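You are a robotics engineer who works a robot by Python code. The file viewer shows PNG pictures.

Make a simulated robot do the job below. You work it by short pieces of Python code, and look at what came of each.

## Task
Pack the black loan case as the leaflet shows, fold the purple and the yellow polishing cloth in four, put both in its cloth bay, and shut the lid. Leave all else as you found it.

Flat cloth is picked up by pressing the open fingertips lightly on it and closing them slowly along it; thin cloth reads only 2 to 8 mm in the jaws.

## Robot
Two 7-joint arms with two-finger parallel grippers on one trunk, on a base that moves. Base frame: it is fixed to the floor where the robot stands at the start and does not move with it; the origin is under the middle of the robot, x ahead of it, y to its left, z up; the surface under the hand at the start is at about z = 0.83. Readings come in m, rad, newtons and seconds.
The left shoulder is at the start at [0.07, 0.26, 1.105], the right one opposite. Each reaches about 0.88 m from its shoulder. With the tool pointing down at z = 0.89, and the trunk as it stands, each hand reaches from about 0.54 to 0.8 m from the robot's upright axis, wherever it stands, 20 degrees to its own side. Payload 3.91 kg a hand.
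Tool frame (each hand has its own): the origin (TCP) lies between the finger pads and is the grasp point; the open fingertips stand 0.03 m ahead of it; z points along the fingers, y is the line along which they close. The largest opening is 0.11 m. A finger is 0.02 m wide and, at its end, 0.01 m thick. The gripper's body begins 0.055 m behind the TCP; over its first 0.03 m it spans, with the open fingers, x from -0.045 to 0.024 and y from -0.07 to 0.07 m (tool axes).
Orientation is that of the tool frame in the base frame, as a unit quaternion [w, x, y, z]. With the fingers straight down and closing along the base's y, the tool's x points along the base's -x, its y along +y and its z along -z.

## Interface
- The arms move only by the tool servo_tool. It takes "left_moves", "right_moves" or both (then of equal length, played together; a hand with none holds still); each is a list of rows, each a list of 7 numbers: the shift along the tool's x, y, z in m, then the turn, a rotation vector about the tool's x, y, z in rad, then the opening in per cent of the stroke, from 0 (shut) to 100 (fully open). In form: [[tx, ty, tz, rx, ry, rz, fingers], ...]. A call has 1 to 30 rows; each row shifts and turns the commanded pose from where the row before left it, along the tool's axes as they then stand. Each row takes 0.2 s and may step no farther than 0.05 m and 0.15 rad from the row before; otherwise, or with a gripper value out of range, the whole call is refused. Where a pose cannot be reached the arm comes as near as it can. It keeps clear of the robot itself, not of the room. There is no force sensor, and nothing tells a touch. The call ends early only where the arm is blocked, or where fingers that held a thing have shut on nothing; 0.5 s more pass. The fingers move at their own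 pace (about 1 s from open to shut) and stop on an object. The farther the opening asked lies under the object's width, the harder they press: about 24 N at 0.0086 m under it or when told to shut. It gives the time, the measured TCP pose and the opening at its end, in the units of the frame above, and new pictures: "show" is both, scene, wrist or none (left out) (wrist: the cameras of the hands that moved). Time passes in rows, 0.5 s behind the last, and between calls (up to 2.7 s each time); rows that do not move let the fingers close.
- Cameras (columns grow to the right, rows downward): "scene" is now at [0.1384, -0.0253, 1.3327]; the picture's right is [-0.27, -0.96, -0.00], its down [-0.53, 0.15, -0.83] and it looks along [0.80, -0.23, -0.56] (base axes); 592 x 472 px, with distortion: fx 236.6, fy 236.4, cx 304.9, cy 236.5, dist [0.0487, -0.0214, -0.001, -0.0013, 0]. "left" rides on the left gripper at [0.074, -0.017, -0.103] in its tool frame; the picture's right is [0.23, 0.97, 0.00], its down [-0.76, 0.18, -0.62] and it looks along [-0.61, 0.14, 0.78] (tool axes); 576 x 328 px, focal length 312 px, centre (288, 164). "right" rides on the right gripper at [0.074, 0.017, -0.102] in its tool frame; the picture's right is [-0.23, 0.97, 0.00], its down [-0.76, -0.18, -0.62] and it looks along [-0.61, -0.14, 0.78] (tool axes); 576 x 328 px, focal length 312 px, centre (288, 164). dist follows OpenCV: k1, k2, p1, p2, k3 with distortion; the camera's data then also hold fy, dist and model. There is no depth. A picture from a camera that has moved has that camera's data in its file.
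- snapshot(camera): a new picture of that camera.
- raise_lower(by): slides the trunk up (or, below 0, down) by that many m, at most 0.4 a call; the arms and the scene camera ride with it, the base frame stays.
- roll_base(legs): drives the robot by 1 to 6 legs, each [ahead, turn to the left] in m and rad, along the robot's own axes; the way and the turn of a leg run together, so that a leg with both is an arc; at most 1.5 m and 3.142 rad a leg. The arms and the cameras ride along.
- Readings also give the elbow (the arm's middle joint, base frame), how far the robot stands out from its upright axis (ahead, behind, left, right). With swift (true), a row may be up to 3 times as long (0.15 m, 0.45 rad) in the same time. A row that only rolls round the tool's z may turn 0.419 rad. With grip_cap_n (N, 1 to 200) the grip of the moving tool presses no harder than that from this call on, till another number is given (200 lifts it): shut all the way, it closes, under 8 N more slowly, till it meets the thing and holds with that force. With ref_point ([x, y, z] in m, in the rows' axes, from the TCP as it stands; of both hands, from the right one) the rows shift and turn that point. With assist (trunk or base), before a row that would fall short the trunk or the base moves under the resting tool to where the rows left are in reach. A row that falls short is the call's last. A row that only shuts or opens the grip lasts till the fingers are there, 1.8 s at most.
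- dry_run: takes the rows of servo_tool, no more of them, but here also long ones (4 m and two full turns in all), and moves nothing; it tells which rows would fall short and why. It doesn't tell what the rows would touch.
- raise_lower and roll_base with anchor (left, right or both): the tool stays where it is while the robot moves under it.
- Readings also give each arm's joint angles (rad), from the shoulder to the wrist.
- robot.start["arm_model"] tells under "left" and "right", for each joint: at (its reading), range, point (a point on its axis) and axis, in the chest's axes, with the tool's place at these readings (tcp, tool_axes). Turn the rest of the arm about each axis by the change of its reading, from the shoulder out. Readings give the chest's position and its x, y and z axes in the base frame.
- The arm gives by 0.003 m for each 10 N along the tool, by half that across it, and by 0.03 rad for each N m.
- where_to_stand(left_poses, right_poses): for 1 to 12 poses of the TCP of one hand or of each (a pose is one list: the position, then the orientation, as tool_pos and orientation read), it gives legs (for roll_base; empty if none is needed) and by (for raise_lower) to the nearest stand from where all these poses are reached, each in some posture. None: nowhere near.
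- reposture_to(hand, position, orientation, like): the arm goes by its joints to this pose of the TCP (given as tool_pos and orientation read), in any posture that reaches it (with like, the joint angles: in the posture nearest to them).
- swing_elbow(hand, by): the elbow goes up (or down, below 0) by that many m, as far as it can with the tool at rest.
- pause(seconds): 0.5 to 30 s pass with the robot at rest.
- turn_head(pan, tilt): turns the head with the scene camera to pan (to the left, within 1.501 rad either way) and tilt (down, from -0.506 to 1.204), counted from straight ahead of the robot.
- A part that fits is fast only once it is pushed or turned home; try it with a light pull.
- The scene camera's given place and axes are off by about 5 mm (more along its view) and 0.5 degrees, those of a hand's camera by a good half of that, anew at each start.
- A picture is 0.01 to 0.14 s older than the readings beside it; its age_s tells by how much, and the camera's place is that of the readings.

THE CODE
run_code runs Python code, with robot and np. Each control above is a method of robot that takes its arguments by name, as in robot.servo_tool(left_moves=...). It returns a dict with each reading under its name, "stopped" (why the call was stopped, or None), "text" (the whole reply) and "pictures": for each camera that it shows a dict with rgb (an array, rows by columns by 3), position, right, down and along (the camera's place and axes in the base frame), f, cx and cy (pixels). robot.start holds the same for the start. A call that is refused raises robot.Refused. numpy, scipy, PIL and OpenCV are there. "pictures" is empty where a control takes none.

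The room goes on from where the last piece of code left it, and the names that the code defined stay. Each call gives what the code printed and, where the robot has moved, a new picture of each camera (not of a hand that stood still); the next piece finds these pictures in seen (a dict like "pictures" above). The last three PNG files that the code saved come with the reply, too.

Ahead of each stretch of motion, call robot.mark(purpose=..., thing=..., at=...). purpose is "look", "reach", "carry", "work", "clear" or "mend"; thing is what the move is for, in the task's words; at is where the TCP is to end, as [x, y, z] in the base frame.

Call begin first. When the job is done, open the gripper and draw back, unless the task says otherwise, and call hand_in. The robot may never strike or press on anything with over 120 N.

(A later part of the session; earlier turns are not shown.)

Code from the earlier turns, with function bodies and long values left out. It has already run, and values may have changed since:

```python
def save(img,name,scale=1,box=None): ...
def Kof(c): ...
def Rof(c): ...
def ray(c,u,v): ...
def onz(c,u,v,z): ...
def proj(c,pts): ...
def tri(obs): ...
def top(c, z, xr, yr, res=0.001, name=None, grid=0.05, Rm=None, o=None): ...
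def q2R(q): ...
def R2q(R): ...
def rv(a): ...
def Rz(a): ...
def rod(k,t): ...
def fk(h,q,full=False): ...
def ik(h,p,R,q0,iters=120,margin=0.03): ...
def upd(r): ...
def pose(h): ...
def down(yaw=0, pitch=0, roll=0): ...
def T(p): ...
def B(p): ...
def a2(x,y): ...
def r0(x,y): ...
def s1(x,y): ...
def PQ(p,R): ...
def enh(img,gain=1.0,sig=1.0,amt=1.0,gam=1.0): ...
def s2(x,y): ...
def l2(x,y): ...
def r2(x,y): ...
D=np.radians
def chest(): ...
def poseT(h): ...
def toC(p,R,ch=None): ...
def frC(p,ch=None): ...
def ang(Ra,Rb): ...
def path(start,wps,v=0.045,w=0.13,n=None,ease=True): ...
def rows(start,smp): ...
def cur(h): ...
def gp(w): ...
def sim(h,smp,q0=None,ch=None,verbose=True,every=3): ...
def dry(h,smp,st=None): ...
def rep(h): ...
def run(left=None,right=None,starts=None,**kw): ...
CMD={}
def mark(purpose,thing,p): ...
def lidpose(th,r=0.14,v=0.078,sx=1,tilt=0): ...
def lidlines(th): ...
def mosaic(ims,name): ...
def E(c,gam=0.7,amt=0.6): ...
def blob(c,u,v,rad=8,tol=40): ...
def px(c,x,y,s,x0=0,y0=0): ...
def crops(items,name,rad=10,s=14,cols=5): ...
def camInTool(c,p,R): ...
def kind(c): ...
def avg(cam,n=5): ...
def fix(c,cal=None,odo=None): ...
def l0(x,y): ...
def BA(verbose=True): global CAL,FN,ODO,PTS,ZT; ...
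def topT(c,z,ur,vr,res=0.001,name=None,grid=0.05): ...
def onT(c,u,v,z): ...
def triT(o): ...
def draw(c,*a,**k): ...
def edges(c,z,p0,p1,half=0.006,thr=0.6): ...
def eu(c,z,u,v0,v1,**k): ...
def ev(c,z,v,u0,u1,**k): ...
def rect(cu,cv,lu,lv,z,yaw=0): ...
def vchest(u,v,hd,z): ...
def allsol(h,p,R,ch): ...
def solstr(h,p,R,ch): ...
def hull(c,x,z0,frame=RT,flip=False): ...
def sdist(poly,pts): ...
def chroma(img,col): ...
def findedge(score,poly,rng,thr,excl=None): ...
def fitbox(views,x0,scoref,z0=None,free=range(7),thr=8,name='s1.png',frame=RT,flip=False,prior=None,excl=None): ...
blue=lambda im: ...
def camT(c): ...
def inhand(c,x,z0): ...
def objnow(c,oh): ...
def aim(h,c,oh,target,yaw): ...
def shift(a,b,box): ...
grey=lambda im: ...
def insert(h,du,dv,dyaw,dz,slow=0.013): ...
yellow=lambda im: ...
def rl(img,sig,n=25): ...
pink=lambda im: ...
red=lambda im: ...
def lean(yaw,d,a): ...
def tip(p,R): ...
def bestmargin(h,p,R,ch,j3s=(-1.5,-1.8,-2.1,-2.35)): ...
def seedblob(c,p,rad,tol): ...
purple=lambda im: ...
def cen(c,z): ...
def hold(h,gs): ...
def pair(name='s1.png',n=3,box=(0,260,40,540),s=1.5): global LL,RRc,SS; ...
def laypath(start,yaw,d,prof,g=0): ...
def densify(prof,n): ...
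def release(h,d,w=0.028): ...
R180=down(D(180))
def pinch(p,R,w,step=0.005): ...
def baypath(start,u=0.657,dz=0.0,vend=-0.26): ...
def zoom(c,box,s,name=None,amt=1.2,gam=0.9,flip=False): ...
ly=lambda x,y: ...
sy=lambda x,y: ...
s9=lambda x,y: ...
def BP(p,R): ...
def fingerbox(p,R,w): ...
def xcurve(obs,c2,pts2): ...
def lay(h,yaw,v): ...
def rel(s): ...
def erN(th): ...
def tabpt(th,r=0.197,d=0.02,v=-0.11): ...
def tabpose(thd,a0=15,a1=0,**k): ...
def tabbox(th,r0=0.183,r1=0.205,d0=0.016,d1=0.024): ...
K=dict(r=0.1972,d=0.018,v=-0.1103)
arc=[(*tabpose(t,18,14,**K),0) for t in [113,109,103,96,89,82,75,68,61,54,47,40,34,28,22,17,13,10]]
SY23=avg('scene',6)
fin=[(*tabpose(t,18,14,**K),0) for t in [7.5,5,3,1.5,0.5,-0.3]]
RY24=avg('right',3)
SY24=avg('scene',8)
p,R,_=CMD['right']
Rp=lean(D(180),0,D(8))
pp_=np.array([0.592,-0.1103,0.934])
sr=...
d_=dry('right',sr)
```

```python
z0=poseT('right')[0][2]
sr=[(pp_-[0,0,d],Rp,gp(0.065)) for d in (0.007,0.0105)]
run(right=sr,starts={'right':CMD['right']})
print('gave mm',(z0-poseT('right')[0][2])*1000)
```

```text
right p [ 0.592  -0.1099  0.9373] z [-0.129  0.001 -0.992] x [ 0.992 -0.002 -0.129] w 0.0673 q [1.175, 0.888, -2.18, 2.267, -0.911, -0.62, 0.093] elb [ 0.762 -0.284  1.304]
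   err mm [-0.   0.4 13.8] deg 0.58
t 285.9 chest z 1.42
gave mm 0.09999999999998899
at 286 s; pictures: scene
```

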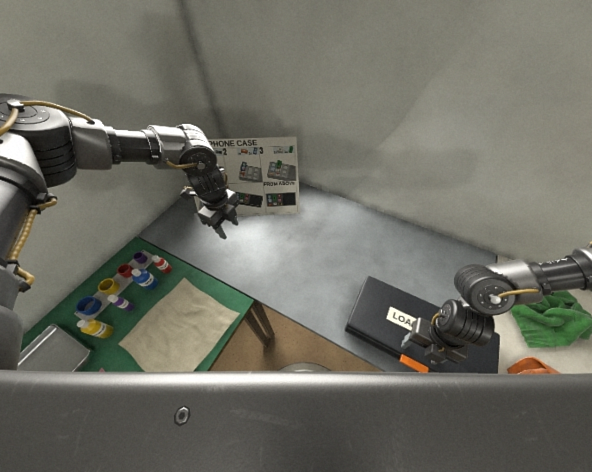

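```python
pe=np.array([0.74,-0.12,1.09])
mark('clear','lid of the black loan case',pe)
sr=path(CMD['right'],[(pp_+[0,0,0.02],Rp,gp(0.065),0.018),(np.array([0.64,-0.113,1.01]),lean(D(180),0,D(6)),gp(0.09),0.04),(pe,R180,100,0.04)])
print(dry('right',sr))
pL,RLc,_=CMD['left']
run(right=sr,left=[(pL,RLc,100)]*len(sr),starts=dict(CMD))
SF=avg('scene',8); RF=avg('right',5)
zoom(SF,(0,100,592,390),2,'s.png',gam=0.8)
lid=[[np.array([u,v,z]) for u,v in [(0.568,0.083),(0.746,0.083),(0.746,-0.302),(0.568,-0.302),(0.568,0.083)]] for z in (0.9065,)]
draw(SF,lid+[[np.array([0.568,v,0.8305]) for v in (0.083,-0.302)]],'s2.png',6,(330,260,520,385))
draw(RF,lid,'r.png',2,(0,0,576,260))
```

```text
every row is in reach
left p [0.6389 0.5299 1.0312] z [ 0.004 -0.002 -1.   ] x [-0.     1.    -0.002] w 0.1099 q [1.583, 0.449, -2.072, 1.48, -1.073, 0.052, 0.569] elb [0.443 0.605 1.407]
   err mm [-1.1 -0.1  1.2] deg 0.23
right p [ 0.7395 -0.1191  1.0911] z [ 0.  0. -1.] x [ 1.    -0.004  0.   ] w 0.1099 q [1.735, 1.089, -2.079, 2.316, -1.248, -0.185, 0.082] elb [ 0.754 -0.34   1.435]
   err mm [-0.5  0.9  1.1] deg 0.21
t 287.9 chest z 1.4175
at 288 s; pictures: scene, right, left, s.png, s2.png, r.png
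```

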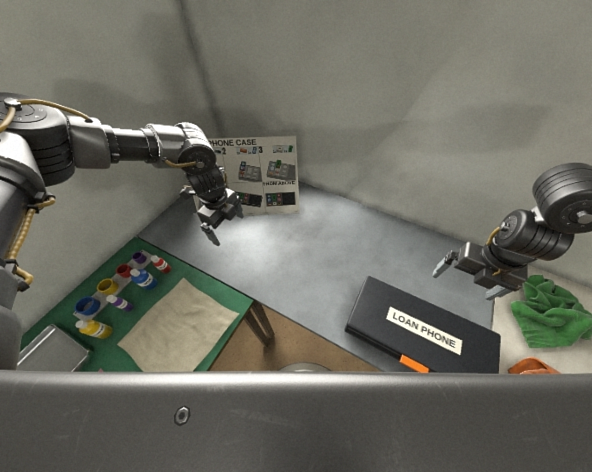

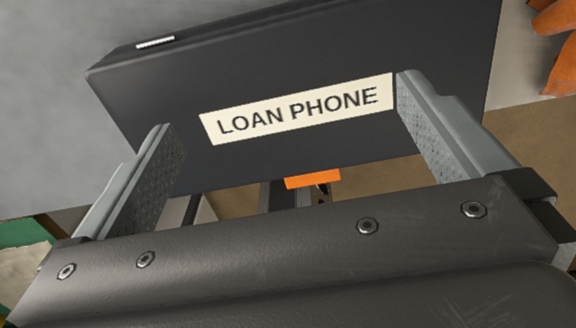

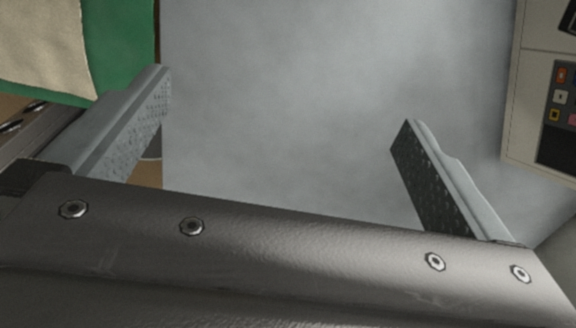

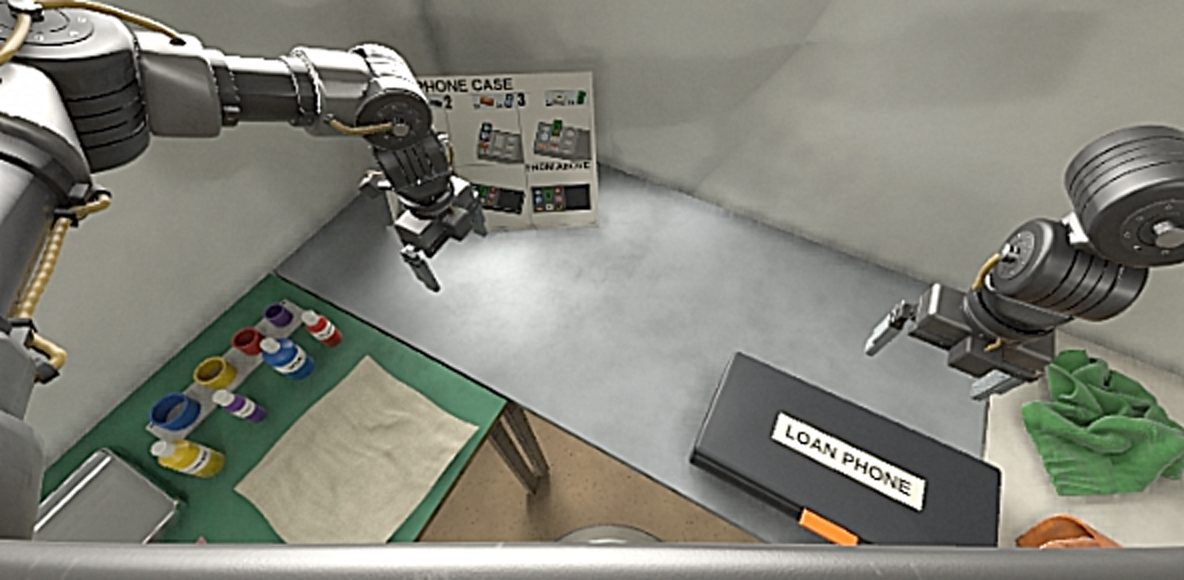

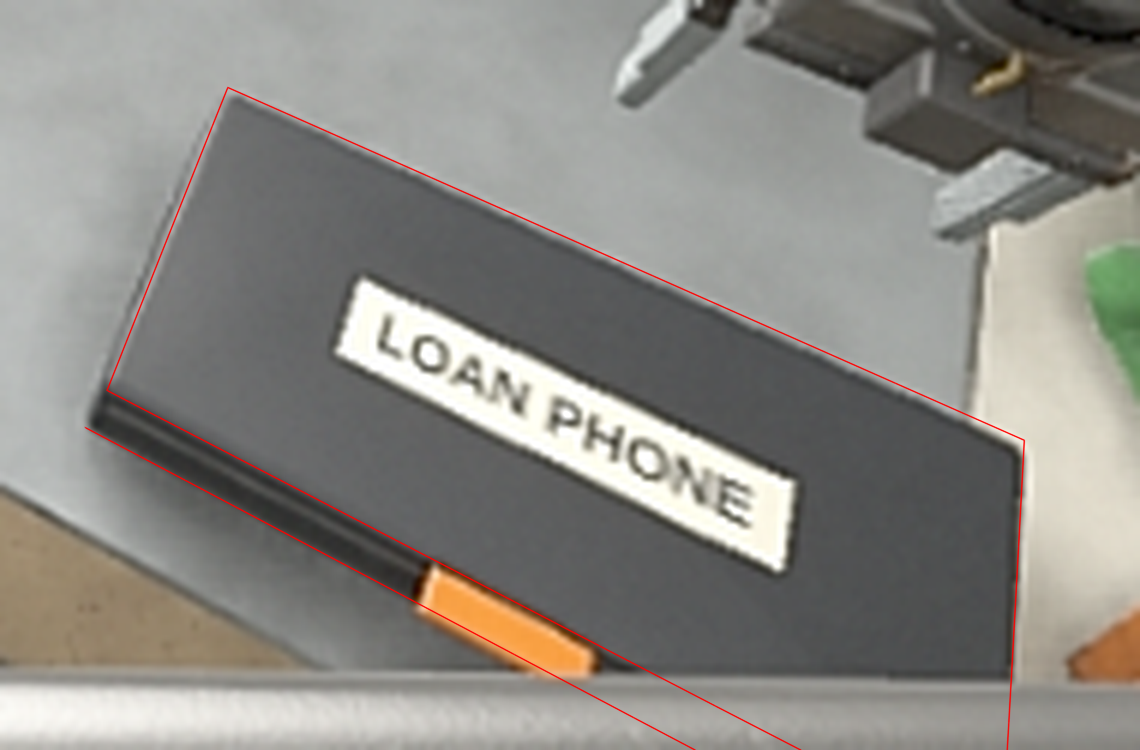

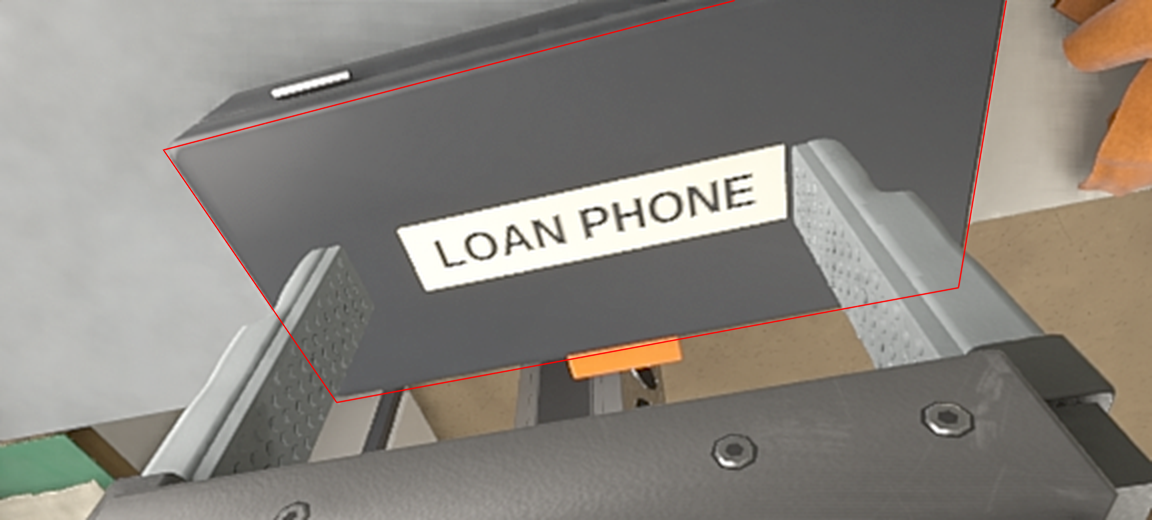

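Request:
hand_in()

```text
Handed in.
```

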